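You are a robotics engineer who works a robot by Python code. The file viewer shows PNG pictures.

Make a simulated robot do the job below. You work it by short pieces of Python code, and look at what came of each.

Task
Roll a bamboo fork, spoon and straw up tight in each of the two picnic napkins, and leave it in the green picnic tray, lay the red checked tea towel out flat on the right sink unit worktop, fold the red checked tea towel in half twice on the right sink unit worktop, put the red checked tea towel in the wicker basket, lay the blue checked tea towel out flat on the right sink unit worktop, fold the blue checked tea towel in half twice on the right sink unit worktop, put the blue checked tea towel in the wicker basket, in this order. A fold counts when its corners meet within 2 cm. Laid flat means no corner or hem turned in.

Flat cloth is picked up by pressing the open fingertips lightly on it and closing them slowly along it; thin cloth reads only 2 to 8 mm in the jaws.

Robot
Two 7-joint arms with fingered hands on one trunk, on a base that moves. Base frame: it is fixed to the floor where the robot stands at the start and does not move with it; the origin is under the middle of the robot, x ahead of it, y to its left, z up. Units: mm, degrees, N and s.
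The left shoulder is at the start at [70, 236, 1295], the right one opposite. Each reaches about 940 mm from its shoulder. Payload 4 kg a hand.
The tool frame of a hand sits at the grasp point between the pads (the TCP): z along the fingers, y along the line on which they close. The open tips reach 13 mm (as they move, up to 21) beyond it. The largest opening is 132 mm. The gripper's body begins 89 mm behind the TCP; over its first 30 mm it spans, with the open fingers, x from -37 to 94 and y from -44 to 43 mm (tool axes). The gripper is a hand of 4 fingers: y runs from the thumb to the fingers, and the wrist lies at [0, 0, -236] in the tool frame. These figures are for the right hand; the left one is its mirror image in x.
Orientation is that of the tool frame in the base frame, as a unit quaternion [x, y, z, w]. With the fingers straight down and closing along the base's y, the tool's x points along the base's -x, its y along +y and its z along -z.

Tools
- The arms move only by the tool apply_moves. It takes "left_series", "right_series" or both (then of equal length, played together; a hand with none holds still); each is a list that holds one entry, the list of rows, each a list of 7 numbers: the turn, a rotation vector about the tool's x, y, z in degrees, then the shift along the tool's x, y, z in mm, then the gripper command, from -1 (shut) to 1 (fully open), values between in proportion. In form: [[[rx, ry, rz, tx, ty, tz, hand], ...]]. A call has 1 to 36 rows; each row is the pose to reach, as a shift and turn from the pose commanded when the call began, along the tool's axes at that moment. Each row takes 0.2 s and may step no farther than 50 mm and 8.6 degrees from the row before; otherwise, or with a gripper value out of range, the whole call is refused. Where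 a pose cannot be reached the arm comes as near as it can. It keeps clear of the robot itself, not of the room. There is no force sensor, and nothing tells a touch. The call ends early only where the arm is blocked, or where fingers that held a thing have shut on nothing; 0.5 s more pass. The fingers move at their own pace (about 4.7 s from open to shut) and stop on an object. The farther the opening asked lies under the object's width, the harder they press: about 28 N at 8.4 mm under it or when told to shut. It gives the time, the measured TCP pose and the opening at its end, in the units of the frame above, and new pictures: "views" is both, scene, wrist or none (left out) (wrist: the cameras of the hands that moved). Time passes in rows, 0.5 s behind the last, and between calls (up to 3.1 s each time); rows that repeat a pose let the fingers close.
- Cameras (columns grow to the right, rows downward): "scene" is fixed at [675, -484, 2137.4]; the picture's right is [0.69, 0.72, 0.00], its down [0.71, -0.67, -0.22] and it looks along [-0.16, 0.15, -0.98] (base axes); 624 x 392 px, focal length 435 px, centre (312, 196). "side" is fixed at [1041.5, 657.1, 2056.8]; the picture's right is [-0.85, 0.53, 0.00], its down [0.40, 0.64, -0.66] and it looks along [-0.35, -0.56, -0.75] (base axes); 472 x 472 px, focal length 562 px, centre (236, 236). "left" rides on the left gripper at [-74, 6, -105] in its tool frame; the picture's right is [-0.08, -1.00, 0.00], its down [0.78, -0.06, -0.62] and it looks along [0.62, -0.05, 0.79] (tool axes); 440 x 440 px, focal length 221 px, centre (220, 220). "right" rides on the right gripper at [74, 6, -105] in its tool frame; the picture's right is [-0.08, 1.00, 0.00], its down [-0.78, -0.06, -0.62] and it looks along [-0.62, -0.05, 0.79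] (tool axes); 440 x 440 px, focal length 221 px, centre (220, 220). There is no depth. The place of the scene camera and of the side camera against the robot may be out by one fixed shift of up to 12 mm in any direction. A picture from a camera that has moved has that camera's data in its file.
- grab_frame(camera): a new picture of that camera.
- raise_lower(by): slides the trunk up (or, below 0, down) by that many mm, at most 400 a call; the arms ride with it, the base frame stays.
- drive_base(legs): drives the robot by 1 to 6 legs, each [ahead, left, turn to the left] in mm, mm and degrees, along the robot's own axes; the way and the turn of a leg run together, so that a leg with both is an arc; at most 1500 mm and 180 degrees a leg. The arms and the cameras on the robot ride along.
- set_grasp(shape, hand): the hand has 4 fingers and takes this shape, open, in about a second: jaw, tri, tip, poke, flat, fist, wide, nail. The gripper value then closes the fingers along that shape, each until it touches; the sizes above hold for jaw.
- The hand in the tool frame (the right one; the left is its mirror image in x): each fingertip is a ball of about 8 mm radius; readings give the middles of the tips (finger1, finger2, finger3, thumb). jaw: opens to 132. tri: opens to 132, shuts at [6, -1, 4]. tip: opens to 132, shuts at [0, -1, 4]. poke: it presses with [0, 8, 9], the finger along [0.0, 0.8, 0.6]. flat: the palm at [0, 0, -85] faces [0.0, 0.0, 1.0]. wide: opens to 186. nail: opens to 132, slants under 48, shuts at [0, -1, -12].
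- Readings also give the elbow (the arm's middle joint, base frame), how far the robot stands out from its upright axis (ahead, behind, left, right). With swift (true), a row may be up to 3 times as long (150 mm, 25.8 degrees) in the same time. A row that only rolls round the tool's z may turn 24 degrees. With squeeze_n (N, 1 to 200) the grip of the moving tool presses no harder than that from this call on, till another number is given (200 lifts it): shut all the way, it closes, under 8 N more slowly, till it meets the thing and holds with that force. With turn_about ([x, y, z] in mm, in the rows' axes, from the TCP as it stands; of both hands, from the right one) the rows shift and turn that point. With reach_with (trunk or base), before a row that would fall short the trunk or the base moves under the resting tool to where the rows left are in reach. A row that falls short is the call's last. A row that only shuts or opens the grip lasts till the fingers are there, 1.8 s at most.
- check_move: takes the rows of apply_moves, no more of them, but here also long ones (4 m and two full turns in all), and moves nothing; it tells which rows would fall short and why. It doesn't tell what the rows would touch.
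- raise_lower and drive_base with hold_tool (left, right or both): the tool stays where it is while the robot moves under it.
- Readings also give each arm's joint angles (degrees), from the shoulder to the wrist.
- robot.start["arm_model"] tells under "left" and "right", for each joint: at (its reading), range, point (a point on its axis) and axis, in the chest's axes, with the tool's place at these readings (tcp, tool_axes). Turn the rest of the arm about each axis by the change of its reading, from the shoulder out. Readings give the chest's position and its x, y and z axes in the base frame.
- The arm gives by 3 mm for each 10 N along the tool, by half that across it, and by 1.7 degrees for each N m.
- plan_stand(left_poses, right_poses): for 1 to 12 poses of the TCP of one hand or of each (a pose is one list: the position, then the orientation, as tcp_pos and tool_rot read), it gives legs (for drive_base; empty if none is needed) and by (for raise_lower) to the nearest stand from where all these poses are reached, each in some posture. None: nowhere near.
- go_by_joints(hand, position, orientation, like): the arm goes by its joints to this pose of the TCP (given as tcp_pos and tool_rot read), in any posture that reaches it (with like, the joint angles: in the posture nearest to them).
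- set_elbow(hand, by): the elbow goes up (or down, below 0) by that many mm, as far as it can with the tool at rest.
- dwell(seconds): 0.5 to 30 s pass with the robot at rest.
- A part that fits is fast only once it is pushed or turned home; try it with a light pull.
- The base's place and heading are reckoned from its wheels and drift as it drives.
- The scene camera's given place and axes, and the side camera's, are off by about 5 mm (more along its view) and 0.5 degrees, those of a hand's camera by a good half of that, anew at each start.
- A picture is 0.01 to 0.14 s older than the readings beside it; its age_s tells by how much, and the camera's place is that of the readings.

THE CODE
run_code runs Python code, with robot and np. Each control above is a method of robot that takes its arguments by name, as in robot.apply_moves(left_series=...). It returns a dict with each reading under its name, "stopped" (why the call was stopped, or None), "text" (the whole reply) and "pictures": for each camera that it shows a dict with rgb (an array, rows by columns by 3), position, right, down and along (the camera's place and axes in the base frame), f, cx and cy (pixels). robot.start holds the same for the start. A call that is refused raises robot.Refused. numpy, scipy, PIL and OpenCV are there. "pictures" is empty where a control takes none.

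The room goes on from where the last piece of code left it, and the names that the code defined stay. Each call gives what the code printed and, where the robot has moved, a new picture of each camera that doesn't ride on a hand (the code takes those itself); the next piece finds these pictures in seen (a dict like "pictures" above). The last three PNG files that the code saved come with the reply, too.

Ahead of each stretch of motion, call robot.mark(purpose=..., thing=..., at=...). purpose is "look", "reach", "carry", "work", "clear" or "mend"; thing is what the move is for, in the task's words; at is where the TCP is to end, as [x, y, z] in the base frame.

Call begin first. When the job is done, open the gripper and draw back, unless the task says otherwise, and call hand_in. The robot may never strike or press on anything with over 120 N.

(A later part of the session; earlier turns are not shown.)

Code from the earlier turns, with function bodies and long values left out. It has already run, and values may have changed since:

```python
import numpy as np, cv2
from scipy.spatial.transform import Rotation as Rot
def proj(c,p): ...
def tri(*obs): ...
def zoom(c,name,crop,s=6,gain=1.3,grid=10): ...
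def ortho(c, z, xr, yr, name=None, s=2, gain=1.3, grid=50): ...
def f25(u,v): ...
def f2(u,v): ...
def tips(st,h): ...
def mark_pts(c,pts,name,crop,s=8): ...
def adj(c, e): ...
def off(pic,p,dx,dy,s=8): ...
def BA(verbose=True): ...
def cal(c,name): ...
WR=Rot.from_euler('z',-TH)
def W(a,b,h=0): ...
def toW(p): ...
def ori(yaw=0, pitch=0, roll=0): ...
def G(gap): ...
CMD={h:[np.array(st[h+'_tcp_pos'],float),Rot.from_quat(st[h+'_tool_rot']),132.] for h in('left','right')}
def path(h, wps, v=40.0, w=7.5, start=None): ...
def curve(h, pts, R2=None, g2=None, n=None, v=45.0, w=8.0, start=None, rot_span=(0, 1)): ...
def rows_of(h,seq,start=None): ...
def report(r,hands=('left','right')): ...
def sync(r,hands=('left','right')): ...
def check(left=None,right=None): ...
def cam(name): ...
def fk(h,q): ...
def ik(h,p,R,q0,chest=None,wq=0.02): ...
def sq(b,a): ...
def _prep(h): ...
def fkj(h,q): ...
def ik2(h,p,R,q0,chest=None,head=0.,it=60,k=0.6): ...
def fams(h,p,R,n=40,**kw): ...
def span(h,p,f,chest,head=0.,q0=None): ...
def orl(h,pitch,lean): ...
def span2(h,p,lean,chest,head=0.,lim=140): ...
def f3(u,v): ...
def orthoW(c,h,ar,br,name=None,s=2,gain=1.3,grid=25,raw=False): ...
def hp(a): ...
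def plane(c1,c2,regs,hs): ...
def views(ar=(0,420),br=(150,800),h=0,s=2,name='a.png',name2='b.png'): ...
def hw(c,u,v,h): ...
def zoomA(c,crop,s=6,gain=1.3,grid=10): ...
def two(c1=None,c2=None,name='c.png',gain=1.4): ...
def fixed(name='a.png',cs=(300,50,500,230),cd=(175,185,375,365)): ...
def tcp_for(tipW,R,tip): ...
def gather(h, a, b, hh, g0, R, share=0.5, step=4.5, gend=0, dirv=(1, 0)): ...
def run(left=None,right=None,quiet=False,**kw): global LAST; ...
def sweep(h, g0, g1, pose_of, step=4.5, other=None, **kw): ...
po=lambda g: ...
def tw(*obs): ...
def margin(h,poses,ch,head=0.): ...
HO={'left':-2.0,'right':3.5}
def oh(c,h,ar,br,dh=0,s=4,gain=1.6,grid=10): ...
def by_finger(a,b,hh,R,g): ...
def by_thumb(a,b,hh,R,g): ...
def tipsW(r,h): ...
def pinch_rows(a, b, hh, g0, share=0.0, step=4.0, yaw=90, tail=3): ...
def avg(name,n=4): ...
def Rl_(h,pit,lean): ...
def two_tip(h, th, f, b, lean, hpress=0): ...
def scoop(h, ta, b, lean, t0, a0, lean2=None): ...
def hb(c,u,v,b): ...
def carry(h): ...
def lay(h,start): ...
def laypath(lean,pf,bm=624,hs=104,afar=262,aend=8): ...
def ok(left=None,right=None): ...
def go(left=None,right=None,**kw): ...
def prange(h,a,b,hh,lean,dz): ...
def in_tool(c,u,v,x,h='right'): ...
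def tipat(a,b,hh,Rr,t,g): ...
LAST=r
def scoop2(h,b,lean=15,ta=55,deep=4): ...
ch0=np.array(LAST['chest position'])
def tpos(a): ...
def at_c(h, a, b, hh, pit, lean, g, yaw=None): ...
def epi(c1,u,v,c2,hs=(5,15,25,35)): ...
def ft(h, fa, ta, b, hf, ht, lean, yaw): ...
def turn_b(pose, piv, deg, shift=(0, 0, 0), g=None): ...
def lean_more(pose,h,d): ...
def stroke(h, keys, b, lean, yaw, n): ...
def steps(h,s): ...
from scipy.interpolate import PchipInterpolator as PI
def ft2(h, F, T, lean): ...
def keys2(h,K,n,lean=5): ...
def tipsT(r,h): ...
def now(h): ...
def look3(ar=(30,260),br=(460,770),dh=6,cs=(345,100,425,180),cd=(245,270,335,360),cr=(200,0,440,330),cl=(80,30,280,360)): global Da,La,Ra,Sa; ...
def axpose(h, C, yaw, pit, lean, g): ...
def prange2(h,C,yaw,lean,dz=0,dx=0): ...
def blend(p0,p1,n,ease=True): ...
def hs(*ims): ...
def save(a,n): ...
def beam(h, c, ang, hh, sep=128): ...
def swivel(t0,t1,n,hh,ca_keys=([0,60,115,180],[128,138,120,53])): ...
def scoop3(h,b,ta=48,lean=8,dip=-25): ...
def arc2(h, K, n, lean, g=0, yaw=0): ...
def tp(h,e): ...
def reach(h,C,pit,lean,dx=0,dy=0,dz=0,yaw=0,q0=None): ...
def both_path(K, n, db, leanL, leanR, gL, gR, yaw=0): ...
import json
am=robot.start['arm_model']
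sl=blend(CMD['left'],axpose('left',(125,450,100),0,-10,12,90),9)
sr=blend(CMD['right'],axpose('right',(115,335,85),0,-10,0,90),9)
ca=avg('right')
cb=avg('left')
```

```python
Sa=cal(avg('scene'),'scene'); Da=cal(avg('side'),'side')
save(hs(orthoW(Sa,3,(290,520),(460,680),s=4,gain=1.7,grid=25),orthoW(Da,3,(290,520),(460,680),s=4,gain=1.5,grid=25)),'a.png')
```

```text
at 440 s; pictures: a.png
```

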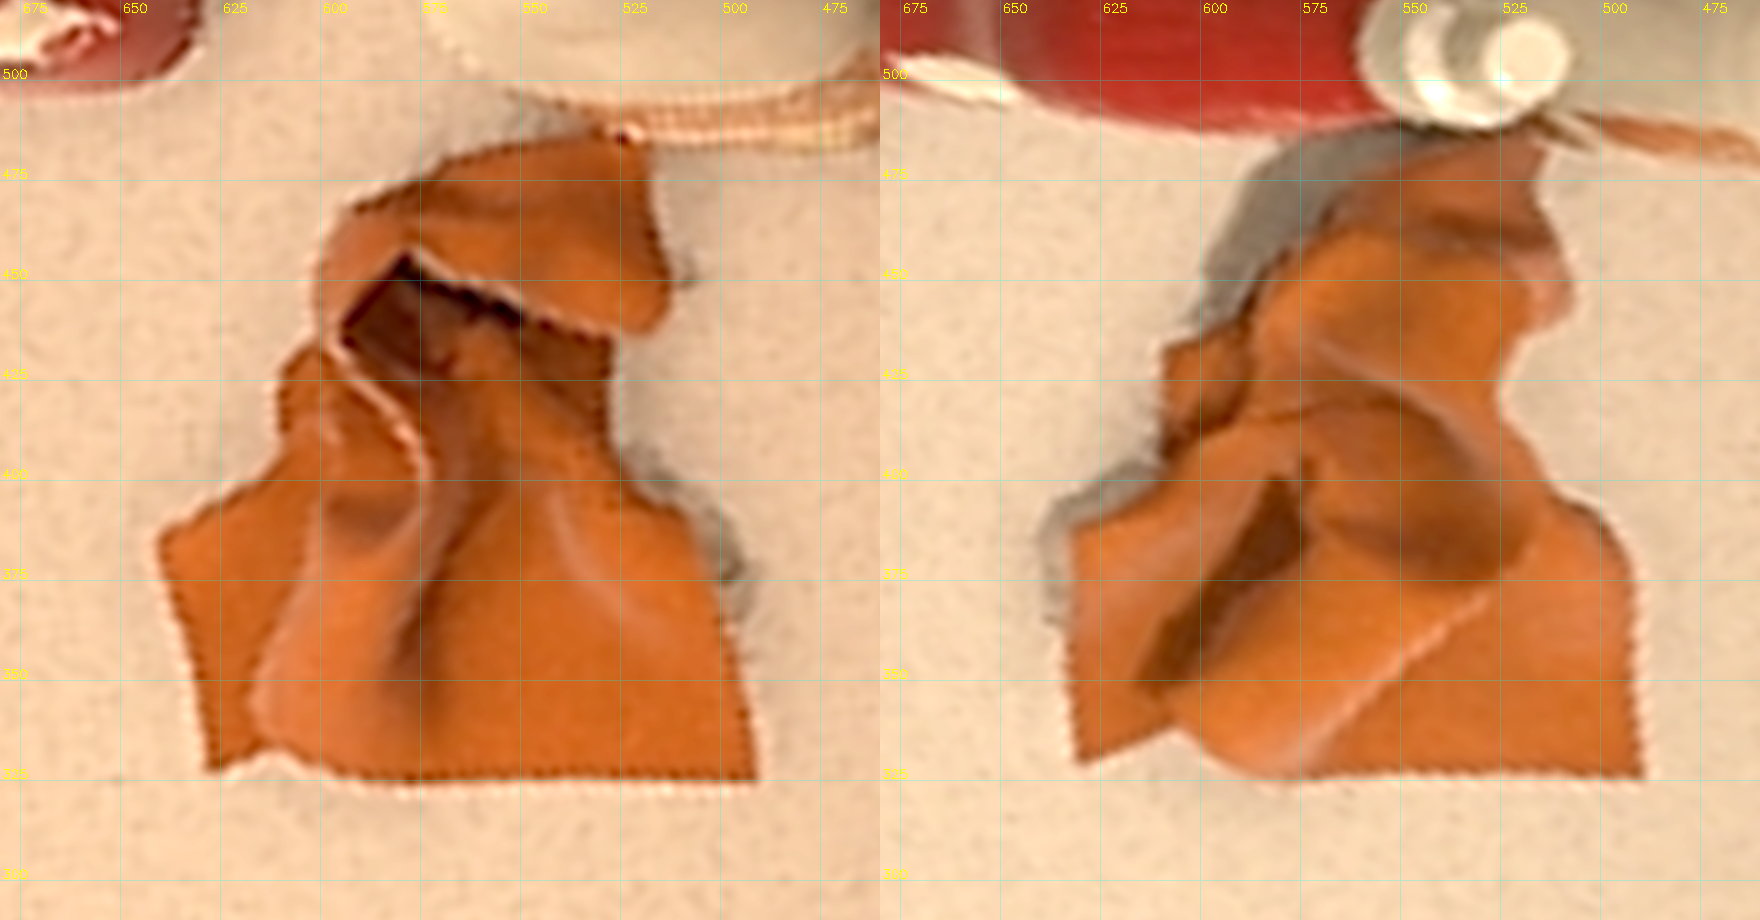

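```python
def Rax(h,yaw,pit,lean):
    return Rot.from_euler('z',yaw,degrees=True)*WR*Rot.from_euler('y',pit,degrees=True)*WR.inv()*ori(90,0,lean if h=='left' else -lean)
def toff(h,k,g):
    sx=1 if h=='right' else -1
    return np.array([0,-(g/2+10),4.]) if k=='T' else np.array([sx*23*(2-k),g/2+8,5.])
def ptip(h,k,P,yaw,pit,lean,g):
    Rr=Rax(h,yaw,pit,lean); return (W(P[0],P[1],P[2]+HO[h])-Rr.apply(toff(h,k,g)),Rr,float(g))
def alltips(h,pose=None):
    p,Rr,g=pose or CMD[h]; t=np.array([toW(p+Rr.apply(toff(h,k,g))) for k in(1,2,3,'T')]); t[:,2]-=HO[h]; return t.round(1)
def ikp(h,pose,q0=None,d=(0,0,0)):
    q=np.array(LAST[h+'_joint angles'] if q0 is None else q0,float); q,e,pp,m=ik2(h,pose[0],pose[1],q,ch0+np.array(d),it=150); return round(float(e),1),round(float(m)),q.round()
for pit in(-15,-22,-30):
    pl=ptip('left',3,(344,624,6),0,pit,-5,20); pr=ptip('right',2,(343,531,6),0,pit,3,20)
    print(pit,ikp('left',pl),ikp('right',pr))
print(alltips('left',pl),alltips('right',pr))
```

```text
-15 (0.0, 9, array([  89.,  -14., -132.,   22.,  -61.,   24.,  -47.])) (0.0, 17, array([  88.,    2., -104.,   40.,  -67.,    1.,  -44.]))
-22 (0.0, 18, array([  86.,   -0., -100.,   42.,  -66.,  -13.,  -53.])) (0.0, 20, array([  87.,   10., -100.,   55.,  -64.,  -12.,  -39.]))
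-30 (0.0, 22, array([ 84.,   8., -97.,  58., -62., -25., -48.])) (0.0, 24, array([ 84.,  15., -97.,  67., -60., -25., -37.]))
[[342.  669.8   9.5]
 [343.  646.9   7.7]
 [344.  624.    6. ]
 [375.4 646.8  27.6]] [[343.6 508.    5. ]
 [343.  531.    6. ]
 [342.4 554.    7. ]
 [375.4 530.9  25.9]]
at 440 s; pictures: none, as the robot has not moved
```

```python
robot.mark(purpose='reach',thing='orange picnic napkin',at=[float(x) for x in W(355,531,15)])
pl=ptip('left',3,(340,626,32),0,-22,-6,20); pr=ptip('right',2,(340,531,32),0,-22,1,20)
sl=curve('left',[W(170,580,110),W(320,640,90),pl[0]],pl[1],20,n=14)
sr=curve('right',[W(170,400,110),W(320,520,90),pr[0]],pr[1],20,n=14)
r=go(left=sl,right=sr)
cr,cl=two()
save(hs(oh(cr,'right',(290,480),(470,680),dh=2,s=4),oh(cl,'left',(290,480),(470,680),dh=2,s=4)),'a.png')
```

```text
left W [354.4 648.6  44.2] err [0.5 0.2 0.6] rot err [0.2 0.2 0.1] gap 19.6 jaw
   tips [[-23.3, 17.5, 6.2], [0.0, 18.2, 5.0], [23.8, 17.6, 4.7], [-0.1, -20.2, 4.2]] tip h [34.1 32.7 31.  48. ]
   q [92.5, 2.1, -107.3, 50.9, -66.2, -7.2, -44.4] elbow [417.9, 217.9, 1300.0]
right W [354.7 531.8  47.5] err [-0.1  0.9  0.6] rot err [ 0.1 -0.1 -0.2] gap 21.6 jaw
   tips [[23.3, 18.1, 4.5], [0.1, 18.2, 4.4], [-23.2, 17.5, 5.4], [-0.8, -18.6, 3.4]] tip h [36.2 36.6 36.3 51.4]
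   q [99.7, 5.8, -120.1, 62.3, -57.5, 2.0, -24.2] elbow [415.9, -242.9, 1337.0]
t 444.3 chest [6.3, -0.2, 1293.7] stopped None
at 444 s; pictures: scene, side, c.png, a.png
```

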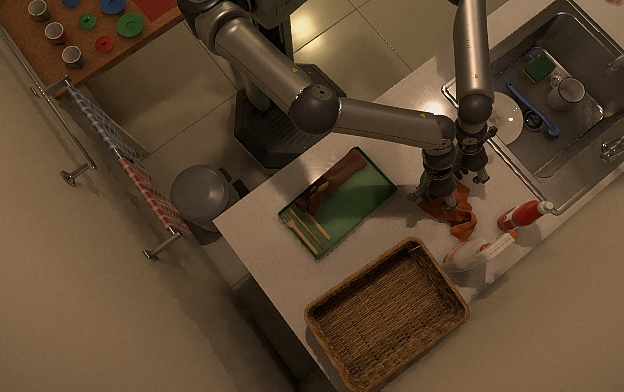

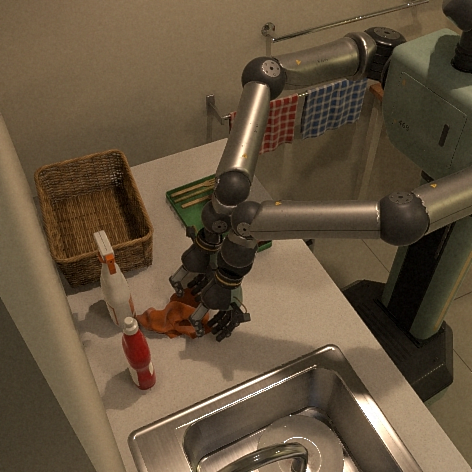

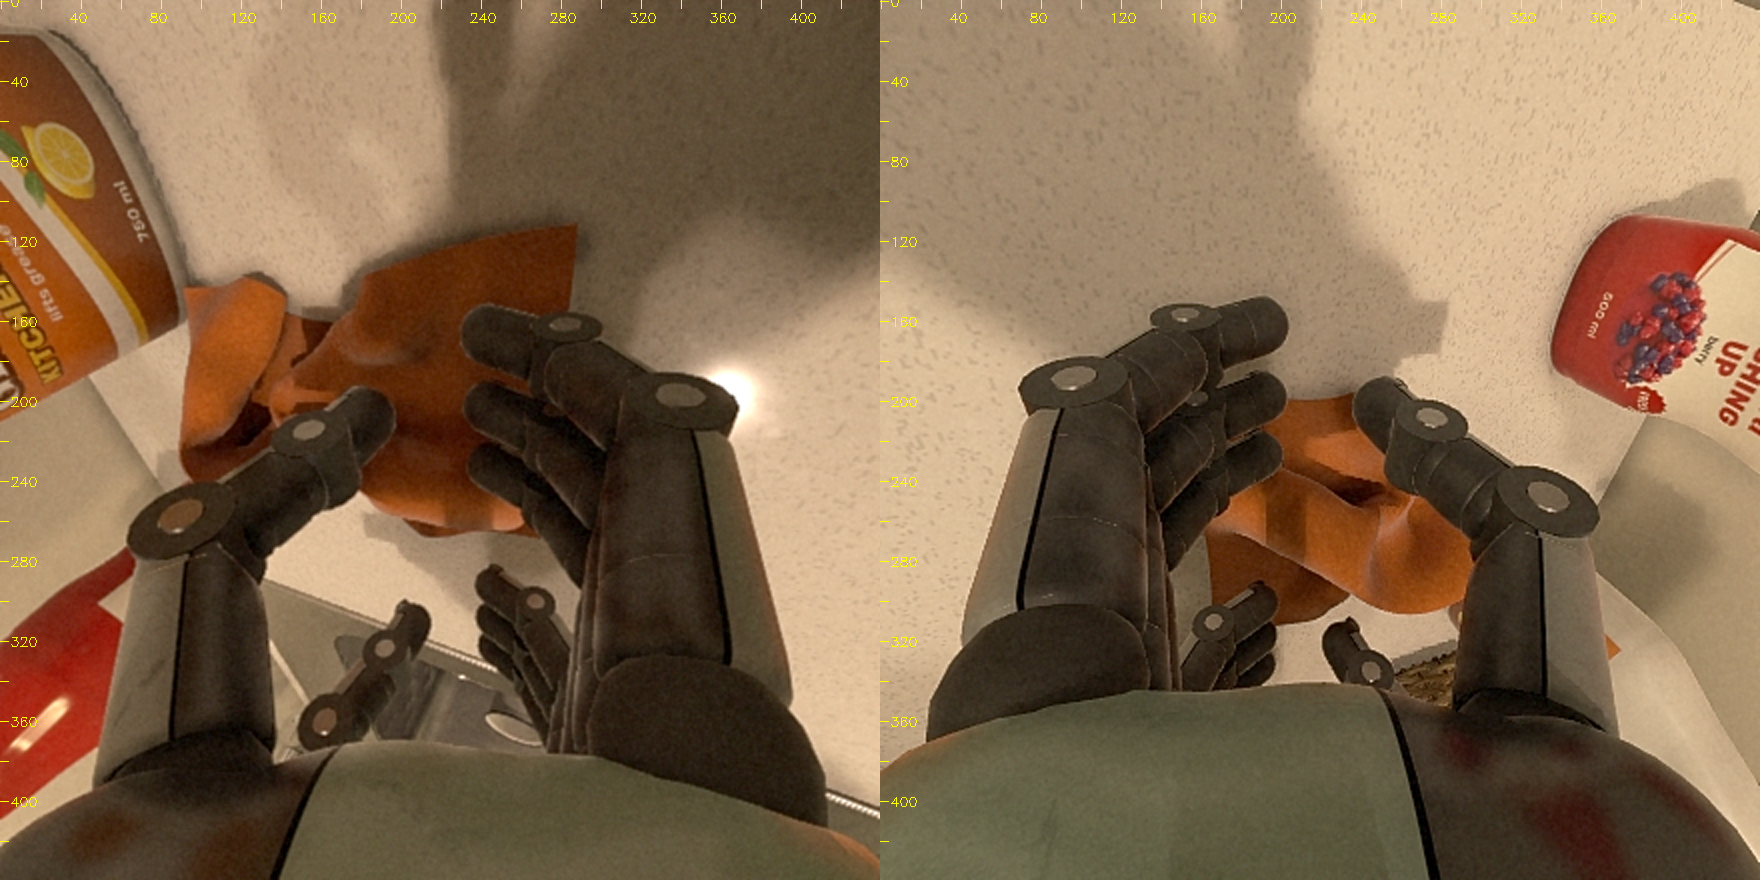

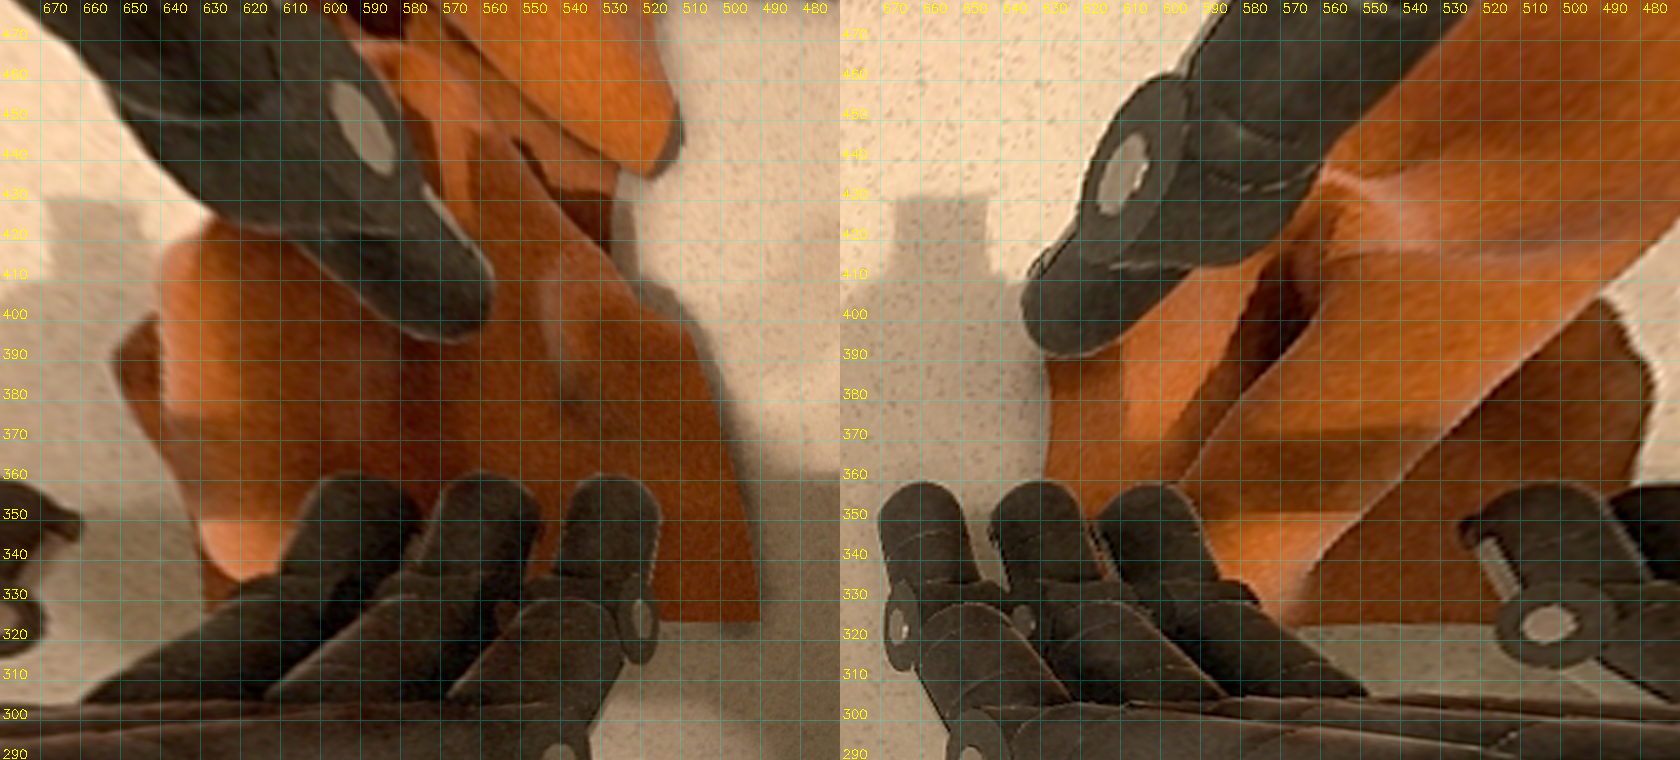

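```python
robot.mark(purpose='work',thing='orange picnic napkin',at=[float(x) for x in W(215,527,12)])
def tpath(h,k,K,n,g,ease=True):
    # K rows: (a,b,h,yaw,pitch,lean) of tip k
    K=np.array(K,float); d=np.r_[0,np.cumsum(np.linalg.norm(np.diff(K[:,:3],axis=0),axis=1)+1e-3)]; f=PI(d,K); out=[]
    for t in np.linspace(0,1,n+1)[1:]:
        e=0.6*t+0.4*(3*t*t-2*t**3) if ease else t
        x=f(e*d[-1]); out.append(ptip(h,k,x[:3],x[3],x[4],x[5],g))
    return out
sl=tpath('left',3,[(340,626,32,0,-22,-6),(349,623,14,0,-22,-8),(352,620,5.5,0,-22,-8)],4,20)
sr=tpath('right',2,[(340,531,32,0,-22,1),(348,531,14,0,-22,1),(350,531,5.8,0,-22,1)],4,20)
sl+=tpath('left',3,[(352,620,5.5,0,-22,-8),(335,660,5.5,0,-21,-8),(280,708,5.5,0,-19,-8),(200,720,5.5,0,-16,-8)],14,20)
sr+=tpath('right',2,[(350,531,5.8,0,-22,1),(333,530,5.8,0,-21,1),(278,528,5.8,0,-19,1),(198,527,5.8,0,-16,1)],14,20)
r=go(left=sl,right=sr)
S,D=fixed(cs=(330,60,500,230),cd=(170,230,340,400))
```

```text
left W [216.2 742.3  19.5] err [1.2 0.2 3.2] rot err [ 0.4  0.3 -0.1] gap 19.1 jaw
   tips [[-23.3, 17.5, 6.2], [0.0, 18.2, 5.0], [23.8, 17.6, 4.7], [-0.1, -20.2, 4.2]] tip h [11.7  9.6  7.  21.2]
   q [94.9, 25.8, -108.7, 91.2, -71.7, -14.1, -29.4] elbow [395.1, 359.9, 1313.0]
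right W [213.3 527.7  20.5] err [-0.6  0.8  1.4] rot err [ 0.1 -0.1 -0. ] gap 21.3 jaw
   tips [[23.3, 18.1, 4.5], [0.1, 18.2, 4.4], [-23.2, 17.5, 5.4], [-0.8, -18.6, 3.4]] tip h [10.7 11.2 10.9 22.4]
   q [101.5, 14.1, -117.5, 92.8, -61.9, -6.1, -6.3] elbow [410.2, -293.1, 1349.1]
t 448.7 chest [4.4, 0.0, 1294.3] stopped None
at 449 s; pictures: scene, side, a.png
```

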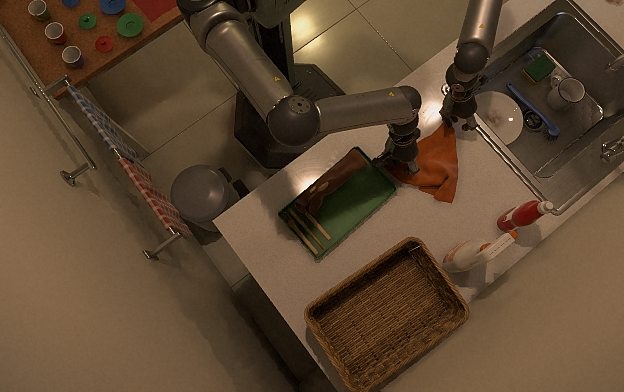

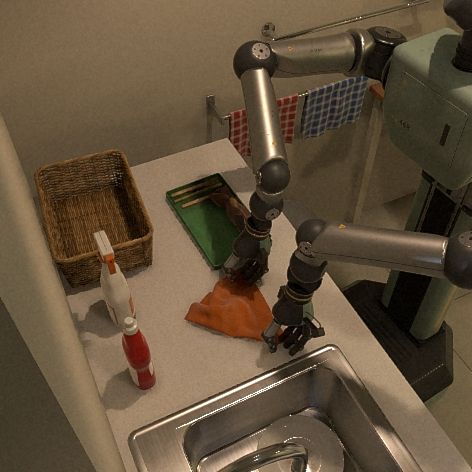

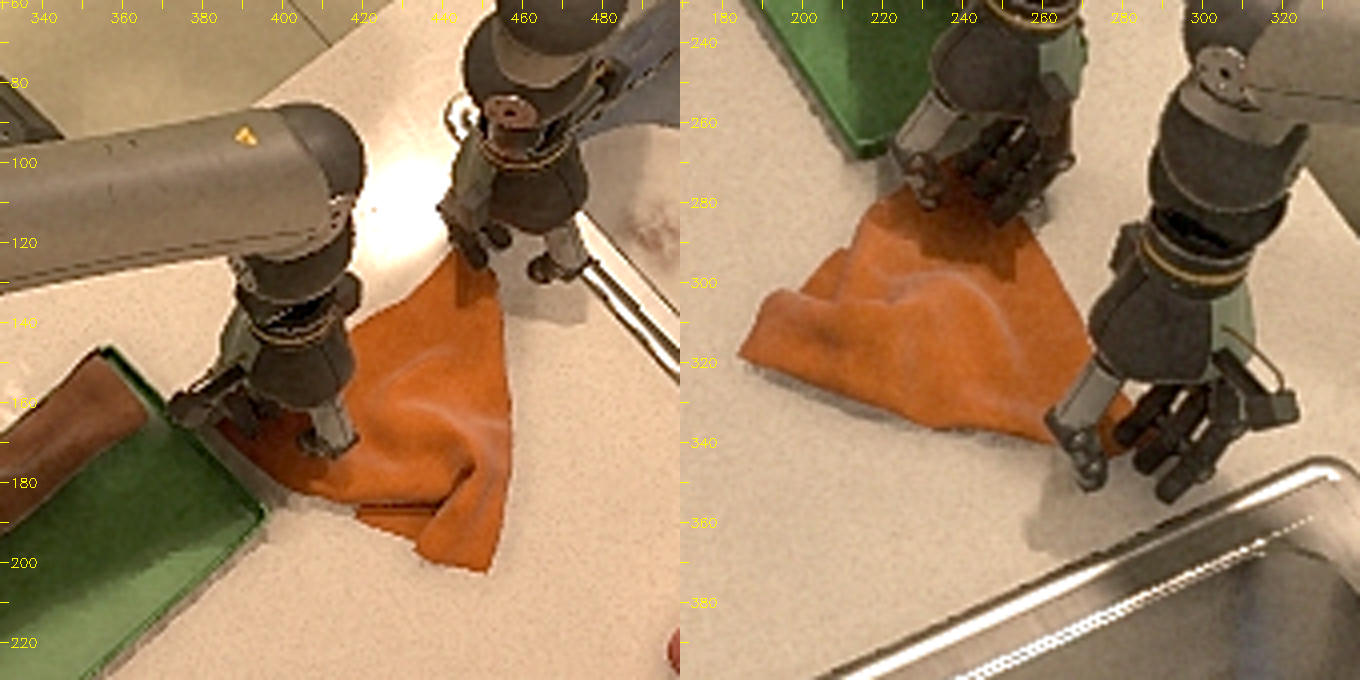

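```python
robot.mark(purpose='work',thing='orange picnic napkin',at=[float(x) for x in W(22,527,12)])
sl=tpath('left',3,[(200,720,5.5,0,-16,-8),(150,720,6.3,0,-13,-8),(12,720,6.3,0,-8,-8)],9,20)
sr=tpath('right',2,[(198,527,5.8,0,-16,1),(148,527,5.8,0,-13,1),(10,527,5.8,0,-8,1)],9,20)
r=go(left=sl,right=sr)
S,D=fixed(cs=(330,40,500,210),cd=(210,210,380,380))
cr,cl=cam('right'),cam('left')
save(hs(oh(cr,'right',(-50,250),(460,760),dh=1,s=3),oh(cl,'left',(-50,250),(460,760),dh=1,s=3)),'b.png')
```

```text
left W [ 30.2 741.9  18. ] err [ 1.5 -0.2  3.1] rot err [ 0.1  0.6 -0. ] gap 19.4 jaw
   tips [[-23.3, 17.5, 6.2], [0.0, 18.2, 5.0], [23.8, 17.6, 4.7], [-0.1, -20.2, 4.2]] tip h [12.4 10.5  7.9 16.7]
   q [104.6, 31.4, -119.0, 125.9, -72.6, -10.8, -3.6] elbow [375.1, 392.8, 1356.2]
right W [ 27.1 527.5  19.2] err [-0.   0.6  2.4] rot err [-0.   0.2 -0.1] gap 21.3 jaw
   tips [[23.3, 18.1, 4.5], [0.4, 19.6, 5.2], [-23.2, 17.5, 5.4], [-0.8, -18.6, 3.4]] tip h [11.9 11.3 11.7 18.4]
   q [101.1, 14.6, -112.0, 121.2, -70.1, -8.3, 20.1] elbow [408.8, -295.2, 1348.0]
t 451.0 chest [3.8, 0.3, 1292.6] stopped None
at 451 s; pictures: scene, side, a.png, b.png
```

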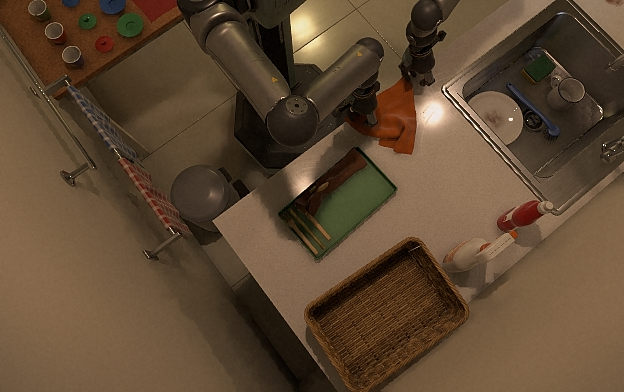

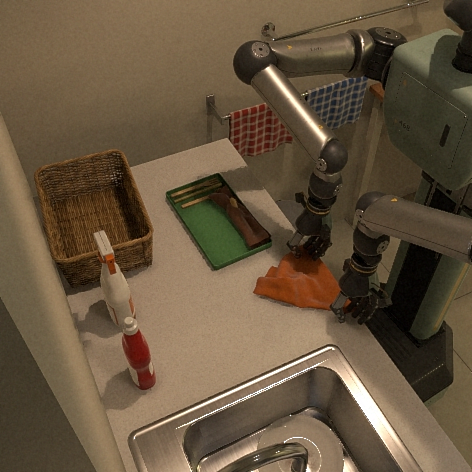

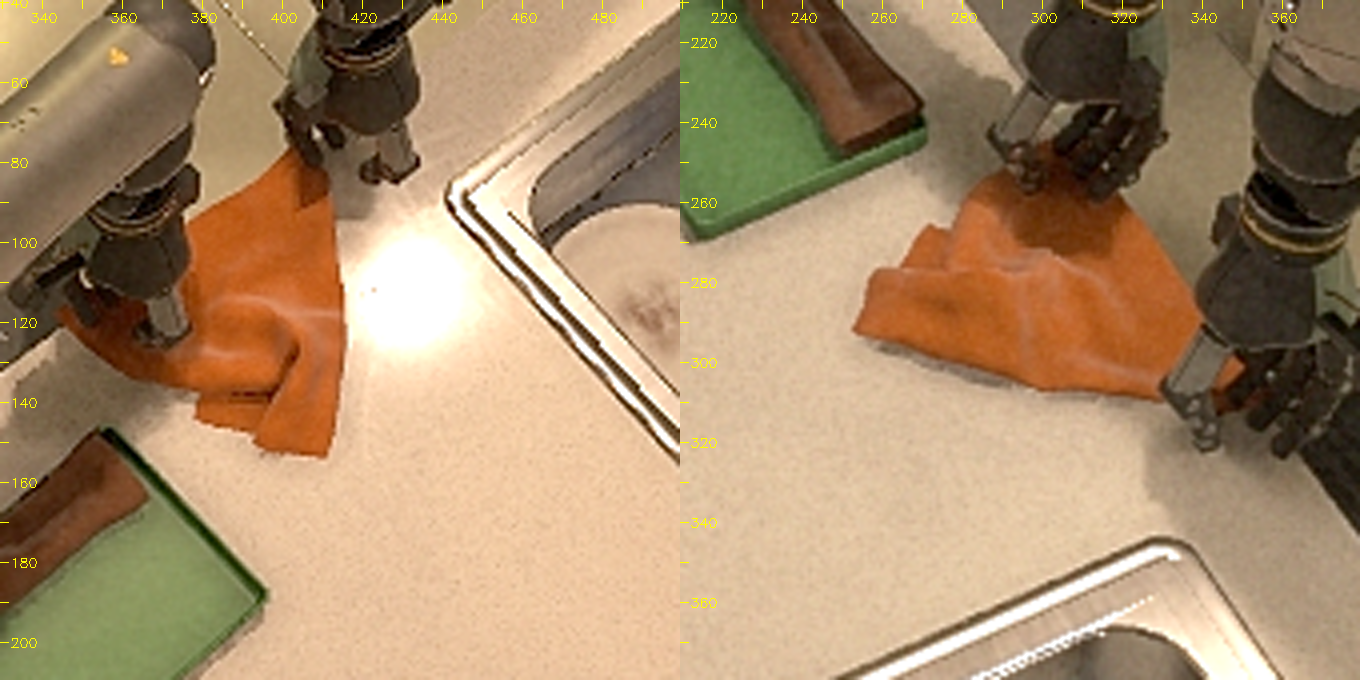

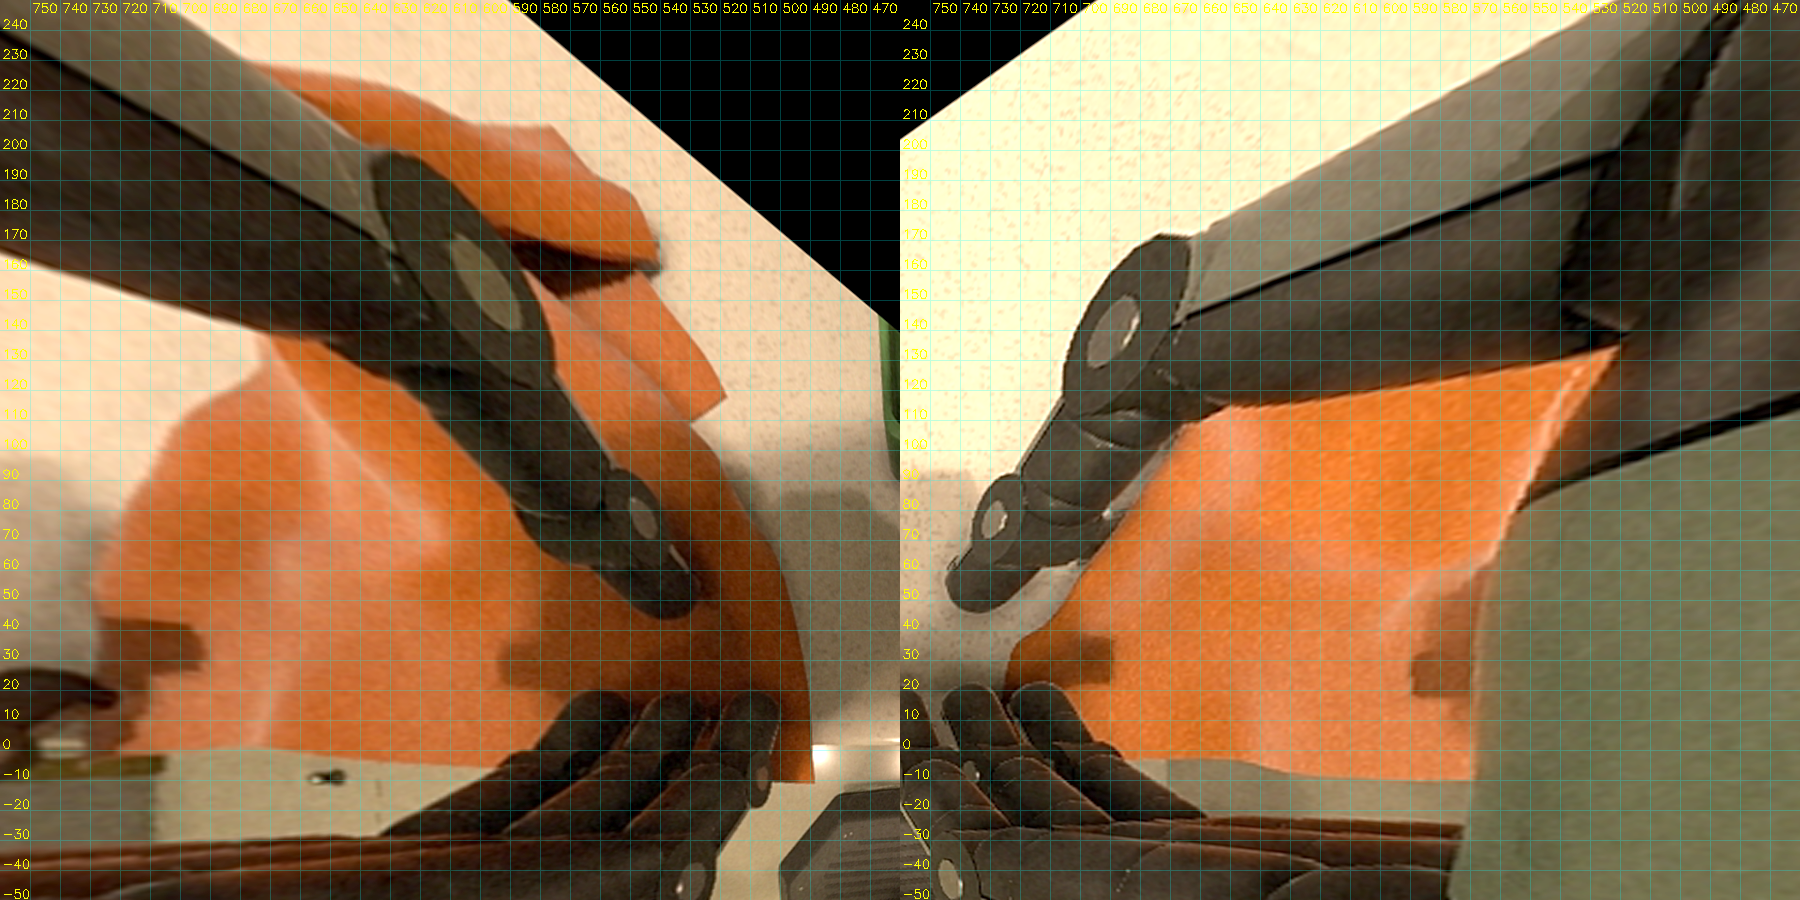

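```python
print(np.round(now('left'),1),np.round(now('right'),1))
robot.mark(purpose='reach',thing='orange picnic napkin',at=[float(x) for x in W(-14,518,6)])
KL=[now('left'),(2,730,24,41,730,24),(-12,702,22,34,700,16),(-19,698,17,33,698,6.3),(-30,698,13,22,698,6.3),(-41,698,6,13,698,6.3)]
KR=[now('right'),(2,525,18,41,525,18),(-14,521,18,30,521,13),(-23,520,16,28,520,6.0),(-32,520,13,20,520,6.0),(-41,520,6,13,520,6.0)]
sl=keys2('left',KL,12,(-8,2)); sr=keys2('right',KR,12,(1,2))
r=go(left=sl,right=sr)
cr,cl=two()
save(hs(oh(cr,'right',(-60,120),(460,760),dh=1,s=3),oh(cl,'left',(-60,120),(460,760),dh=1,s=3)),'b.png')
```

```text
[ 11.6 742.8   9.5  49.  742.6  15.7] [ 10.  527.    5.8  47.5 527.   12.1]
left W [-13.7 698.5  12.8] err [1.3 0.4 4.1] rot err [0.8 0.  0.1] gap 37.4 jaw
   tips [[-22.6, 25.5, 5.7], [0.4, 26.3, 5.0], [22.7, 26.0, 4.8], [-0.9, -31.2, 4.0]] tip h [6.3 7.8 8.8 8.8]
   q [102.2, 34.1, -116.9, 127.9, -66.1, -3.9, -5.4] elbow [369.1, 406.9, 1345.1]
right W [-14.7 521.   16.7] err [0.2 1.1 2.7] rot err [ 0.5 -0.1  0.1] gap 37.6 jaw
   tips [[22.9, 25.4, 5.1], [0.0, 26.7, 5.5], [-23.4, 26.0, 5.2], [0.3, -30.3, 4.3]] tip h [11.  11.5 12.6 12.1]
   q [99.1, 17.9, -110.5, 123.5, -68.4, -2.6, 19.4] elbow [407.1, -313.9, 1337.0]
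t 454.1 chest [3.6, 0.1, 1294.7] stopped None
at 454 s; pictures: scene, side, c.png, b.png
```

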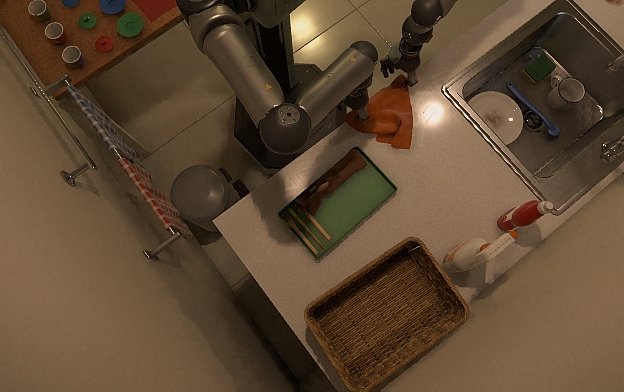

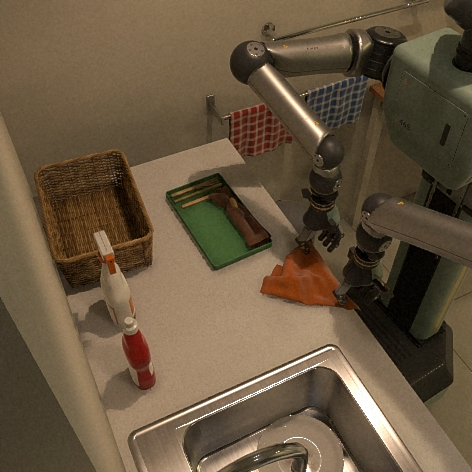

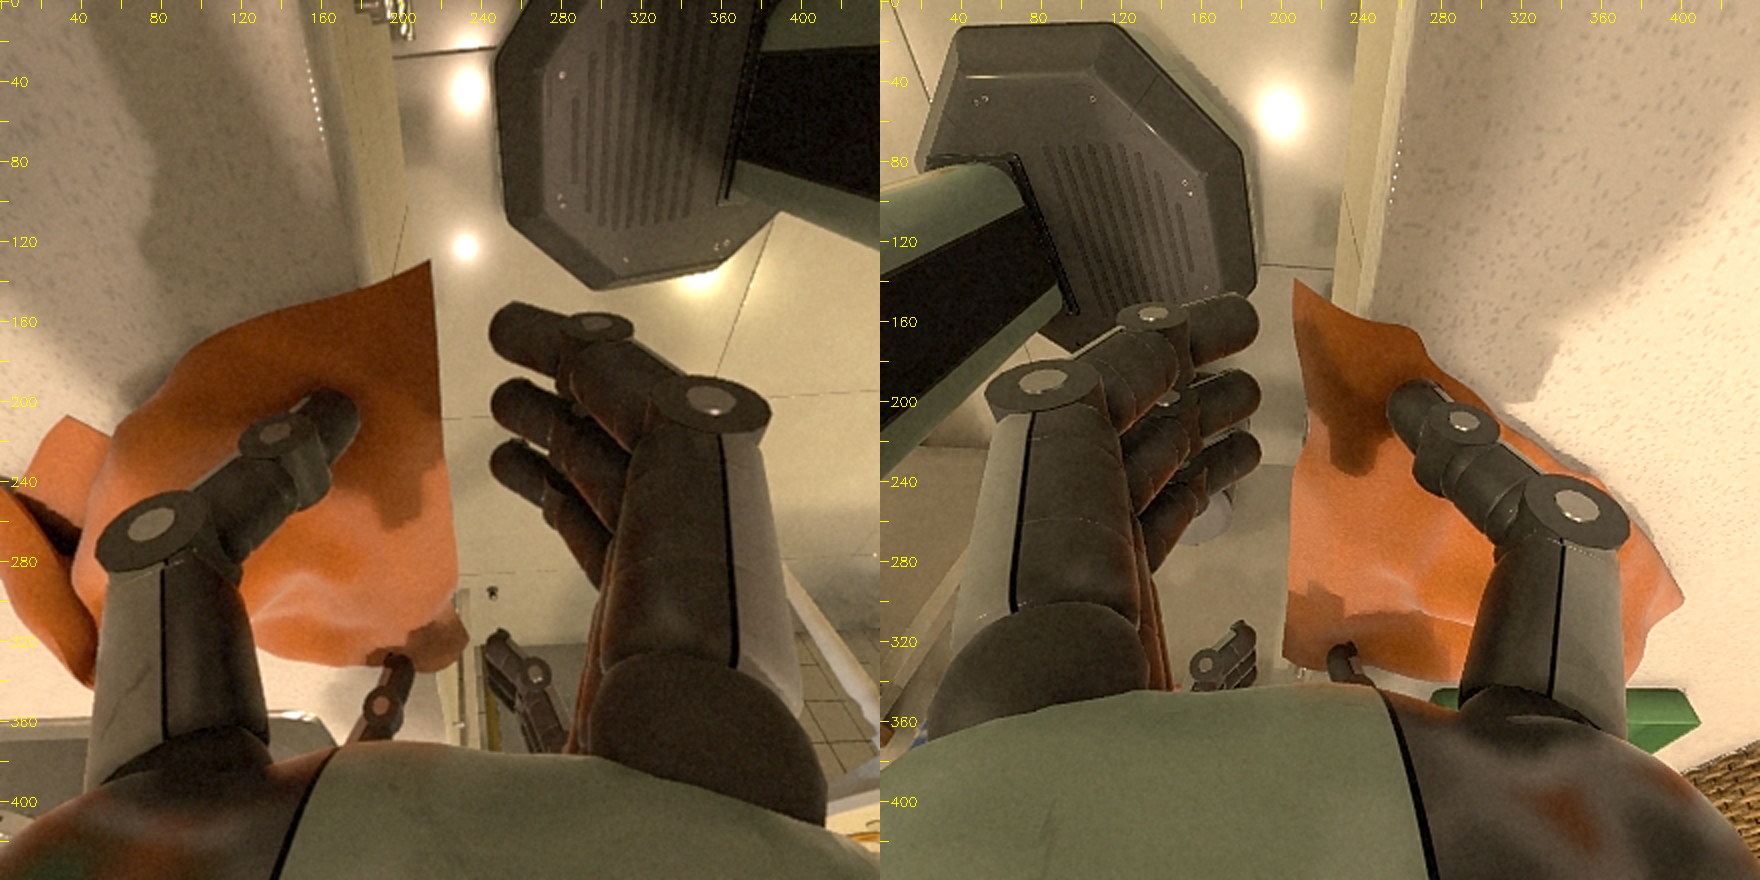

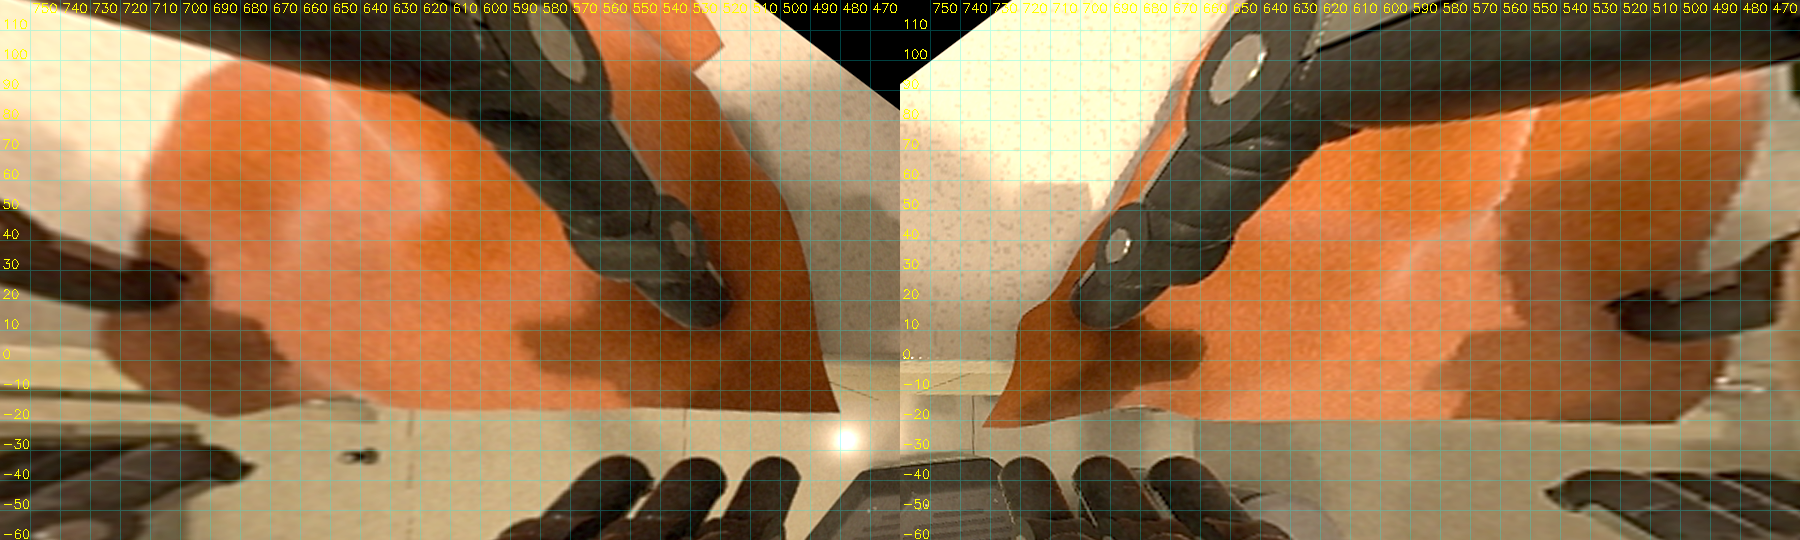

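```python
def scoopK(h,b,ta=10,th=7,da=0):
    return [now(h),(-40+da,b,-15,ta+1,b,th),(-29+da,b,-21,ta,b,th),(-19+da,b,-18,ta,b,th),(-13+da,b,-11,ta,b,th),(-12+da,b,-3,ta,b,th+0.5)]
sl=keys2('left',scoopK('left',700,9,7.3,-1),11,2); sr=keys2('right',scoopK('right',518,10,7),11,2)
print(steps('left',sl)); print(steps('right',sr))
r=go(left=sl,right=sr)
cr,cl=two()
```

```text
[(6, 13.5, 36), (4, 8.9, 37), (2, 5.3, 36), (3, 6.2, 32), (2, 3.6, 28), (2, 2.3, 23), (2, 1.2, 19), (2, 0.7, 14), (2, 3.5, 11), (2, 5.3, 8), (2, 6.8, 7)]
[(6, 13.4, 36), (4, 9.0, 37), (2, 5.5, 36), (3, 6.1, 32), (2, 3.5, 27), (2, 2.3, 23), (2, 1.1, 19), (2, 0.8, 14), (2, 3.6, 11), (2, 5.3, 8), (2, 6.9, 6)]
right hand would fall short: row 7, 8 (row 7: joint 2 at its end (1 is at the shoulder); short by 4.0 mm and 3.0 degrees; another posture of the arm reaches the last pose; with reach_with the robot looks for a place from which the rows are in reach)
NOT RUN
at 454 s; pictures: scene, side, c.png
```

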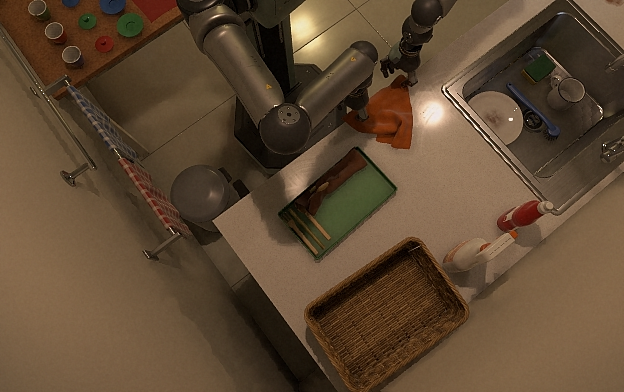

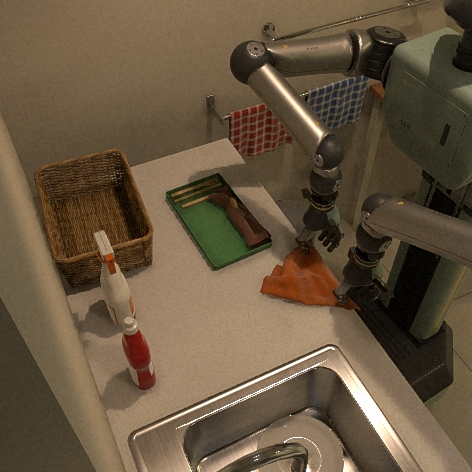

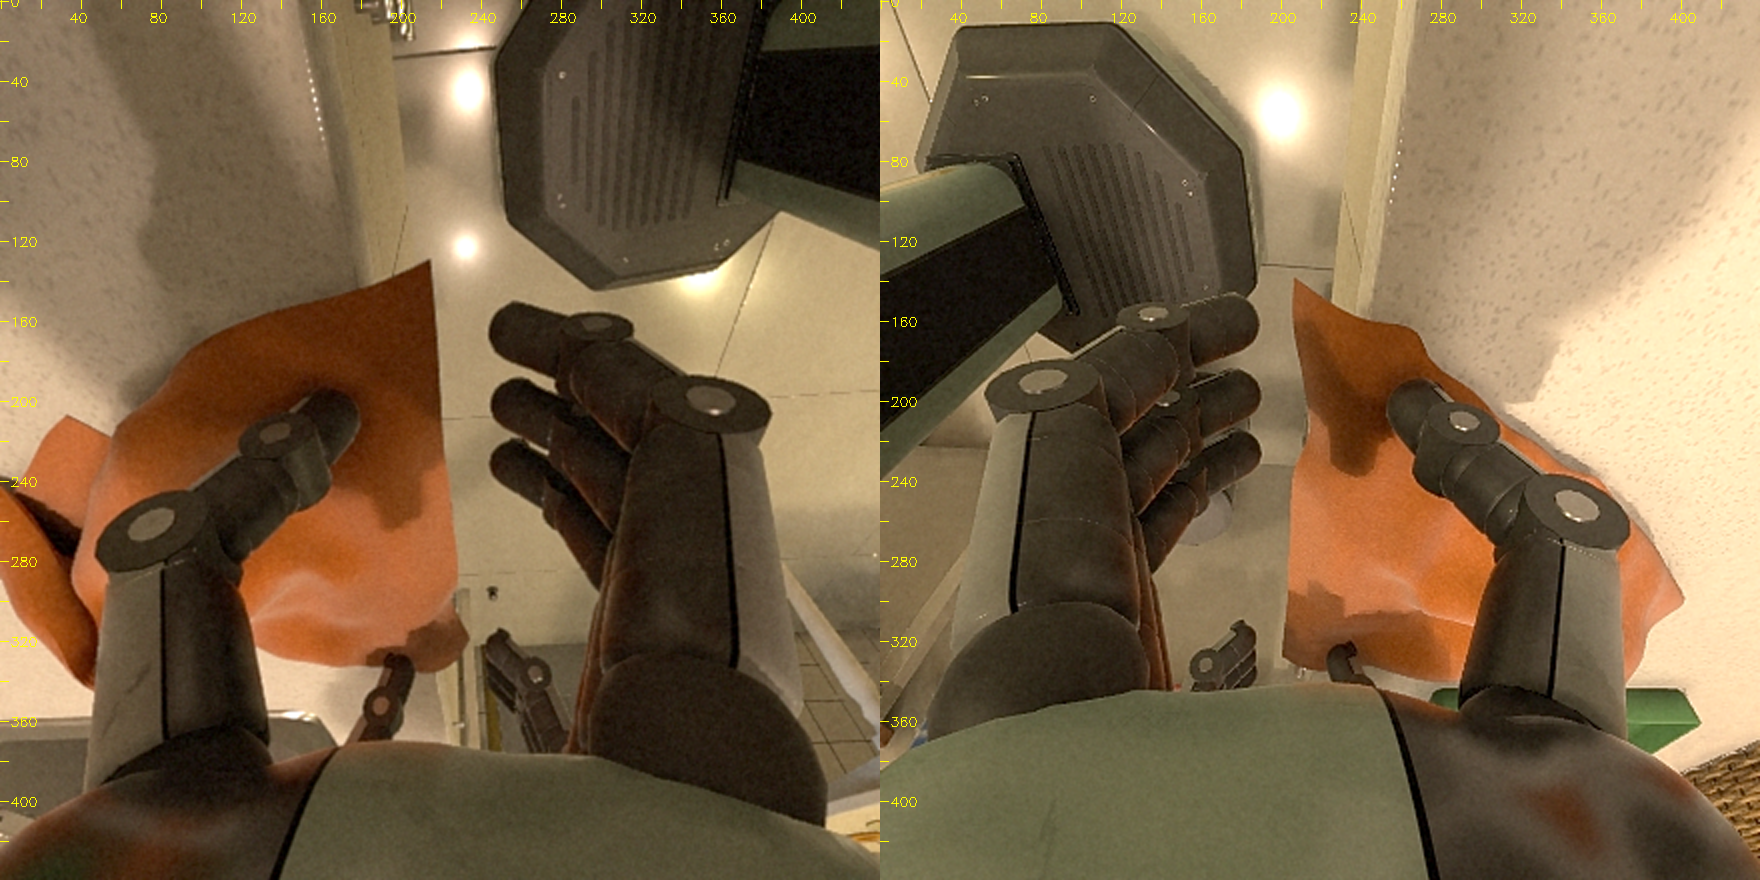

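```python
def thin(seqs,v=30.,w=6.5,gs=5.0,nmin=2):
    # pick rows from dense paths (same length for both hands) so that no row oversteps
    hs_=list(seqs); N=len(seqs[hs_[0]]); cost=np.zeros(N)
    for h in hs_:
        p,Rr,g=CMD[h]
        for i,(p2,R2,g2) in enumerate(seqs[h]):
            c=max(np.linalg.norm(p2-p)/v,np.degrees((Rr.inv()*R2).magnitude())/w,abs(g2-g)/gs); cost[i]=max(cost[i],c); p,Rr,g=p2,R2,g2
    cum=np.cumsum(cost); n=max(nmin,int(np.ceil(cum[-1]))); idx=[min(N-1,int(np.searchsorted(cum,cum[-1]*k/n-1e-9))) for k in range(1,n+1)]; idx[-1]=N-1
    return {h:[seqs[h][i] for i in idx] for h in hs_}
KR=[now('right'),(-39,518,-13,11,518,7),(-28,518,-16.5,10,518,7),(-19,518,-13,10,518,7),(-13,518,-7.5,10,518,7),(-12,518,-2,10,518,7.5)]
q=thin({'left':keys2('left',scoopK('left',700,9,7.3,-1),200,2),'right':keys2('right',KR,200,(2,9))},gs=4)
print(steps('right',q['right']))
r=go(**q)
if r: cr,cl=two()
```

```text
[(3, 6.6, 36), (2, 5.4, 36), (3, 6.0, 36), (2, 5.7, 35), (2, 4.3, 31), (2, 3.5, 27), (2, 2.2, 23), (2, 0.9, 19), (2, 0.6, 16), (2, 0.8, 12), (2, 2.8, 9), (2, 4.9, 7), (1, 4.1, 6)]
left W [ -4.2 701.2   4.3] err [0.6 1.1 0.2] rot err [ 0.2 -0.  -0.1] gap 16.5 jaw
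   tips [[-23.7, 9.1, 4.1], [0.2, 12.5, 3.8], [23.0, 11.2, 5.5], [0.0, -18.3, 2.2]] tip h [-3.9 -4.3 -4.6  9.8]
   q [104.8, 28.5, -129.2, 141.0, -60.5, -39.5, 8.5] elbow [381.1, 380.0, 1355.0]
right W [ -3.9 517.8   9.9] err [-0.4  0.5 -0.1] rot err [ 0.1  0.  -0.4] gap 8.1 jaw
   tips [[22.9, 7.7, 3.4], [0.2, 9.0, 3.9], [-23.3, 10.0, 3.7], [0.0, -9.1, 1.1]] tip h [ 0.7  3.   6.2 12.2]
   q [107.4, 8.2, -125.1, 136.7, -60.5, -32.3, 35.9] elbow [407.0, -259.0, 1380.0]
t 457.3 chest [4.1, 0.4, 1293.2] stopped None
at 458 s; pictures: scene, side, c.png
```

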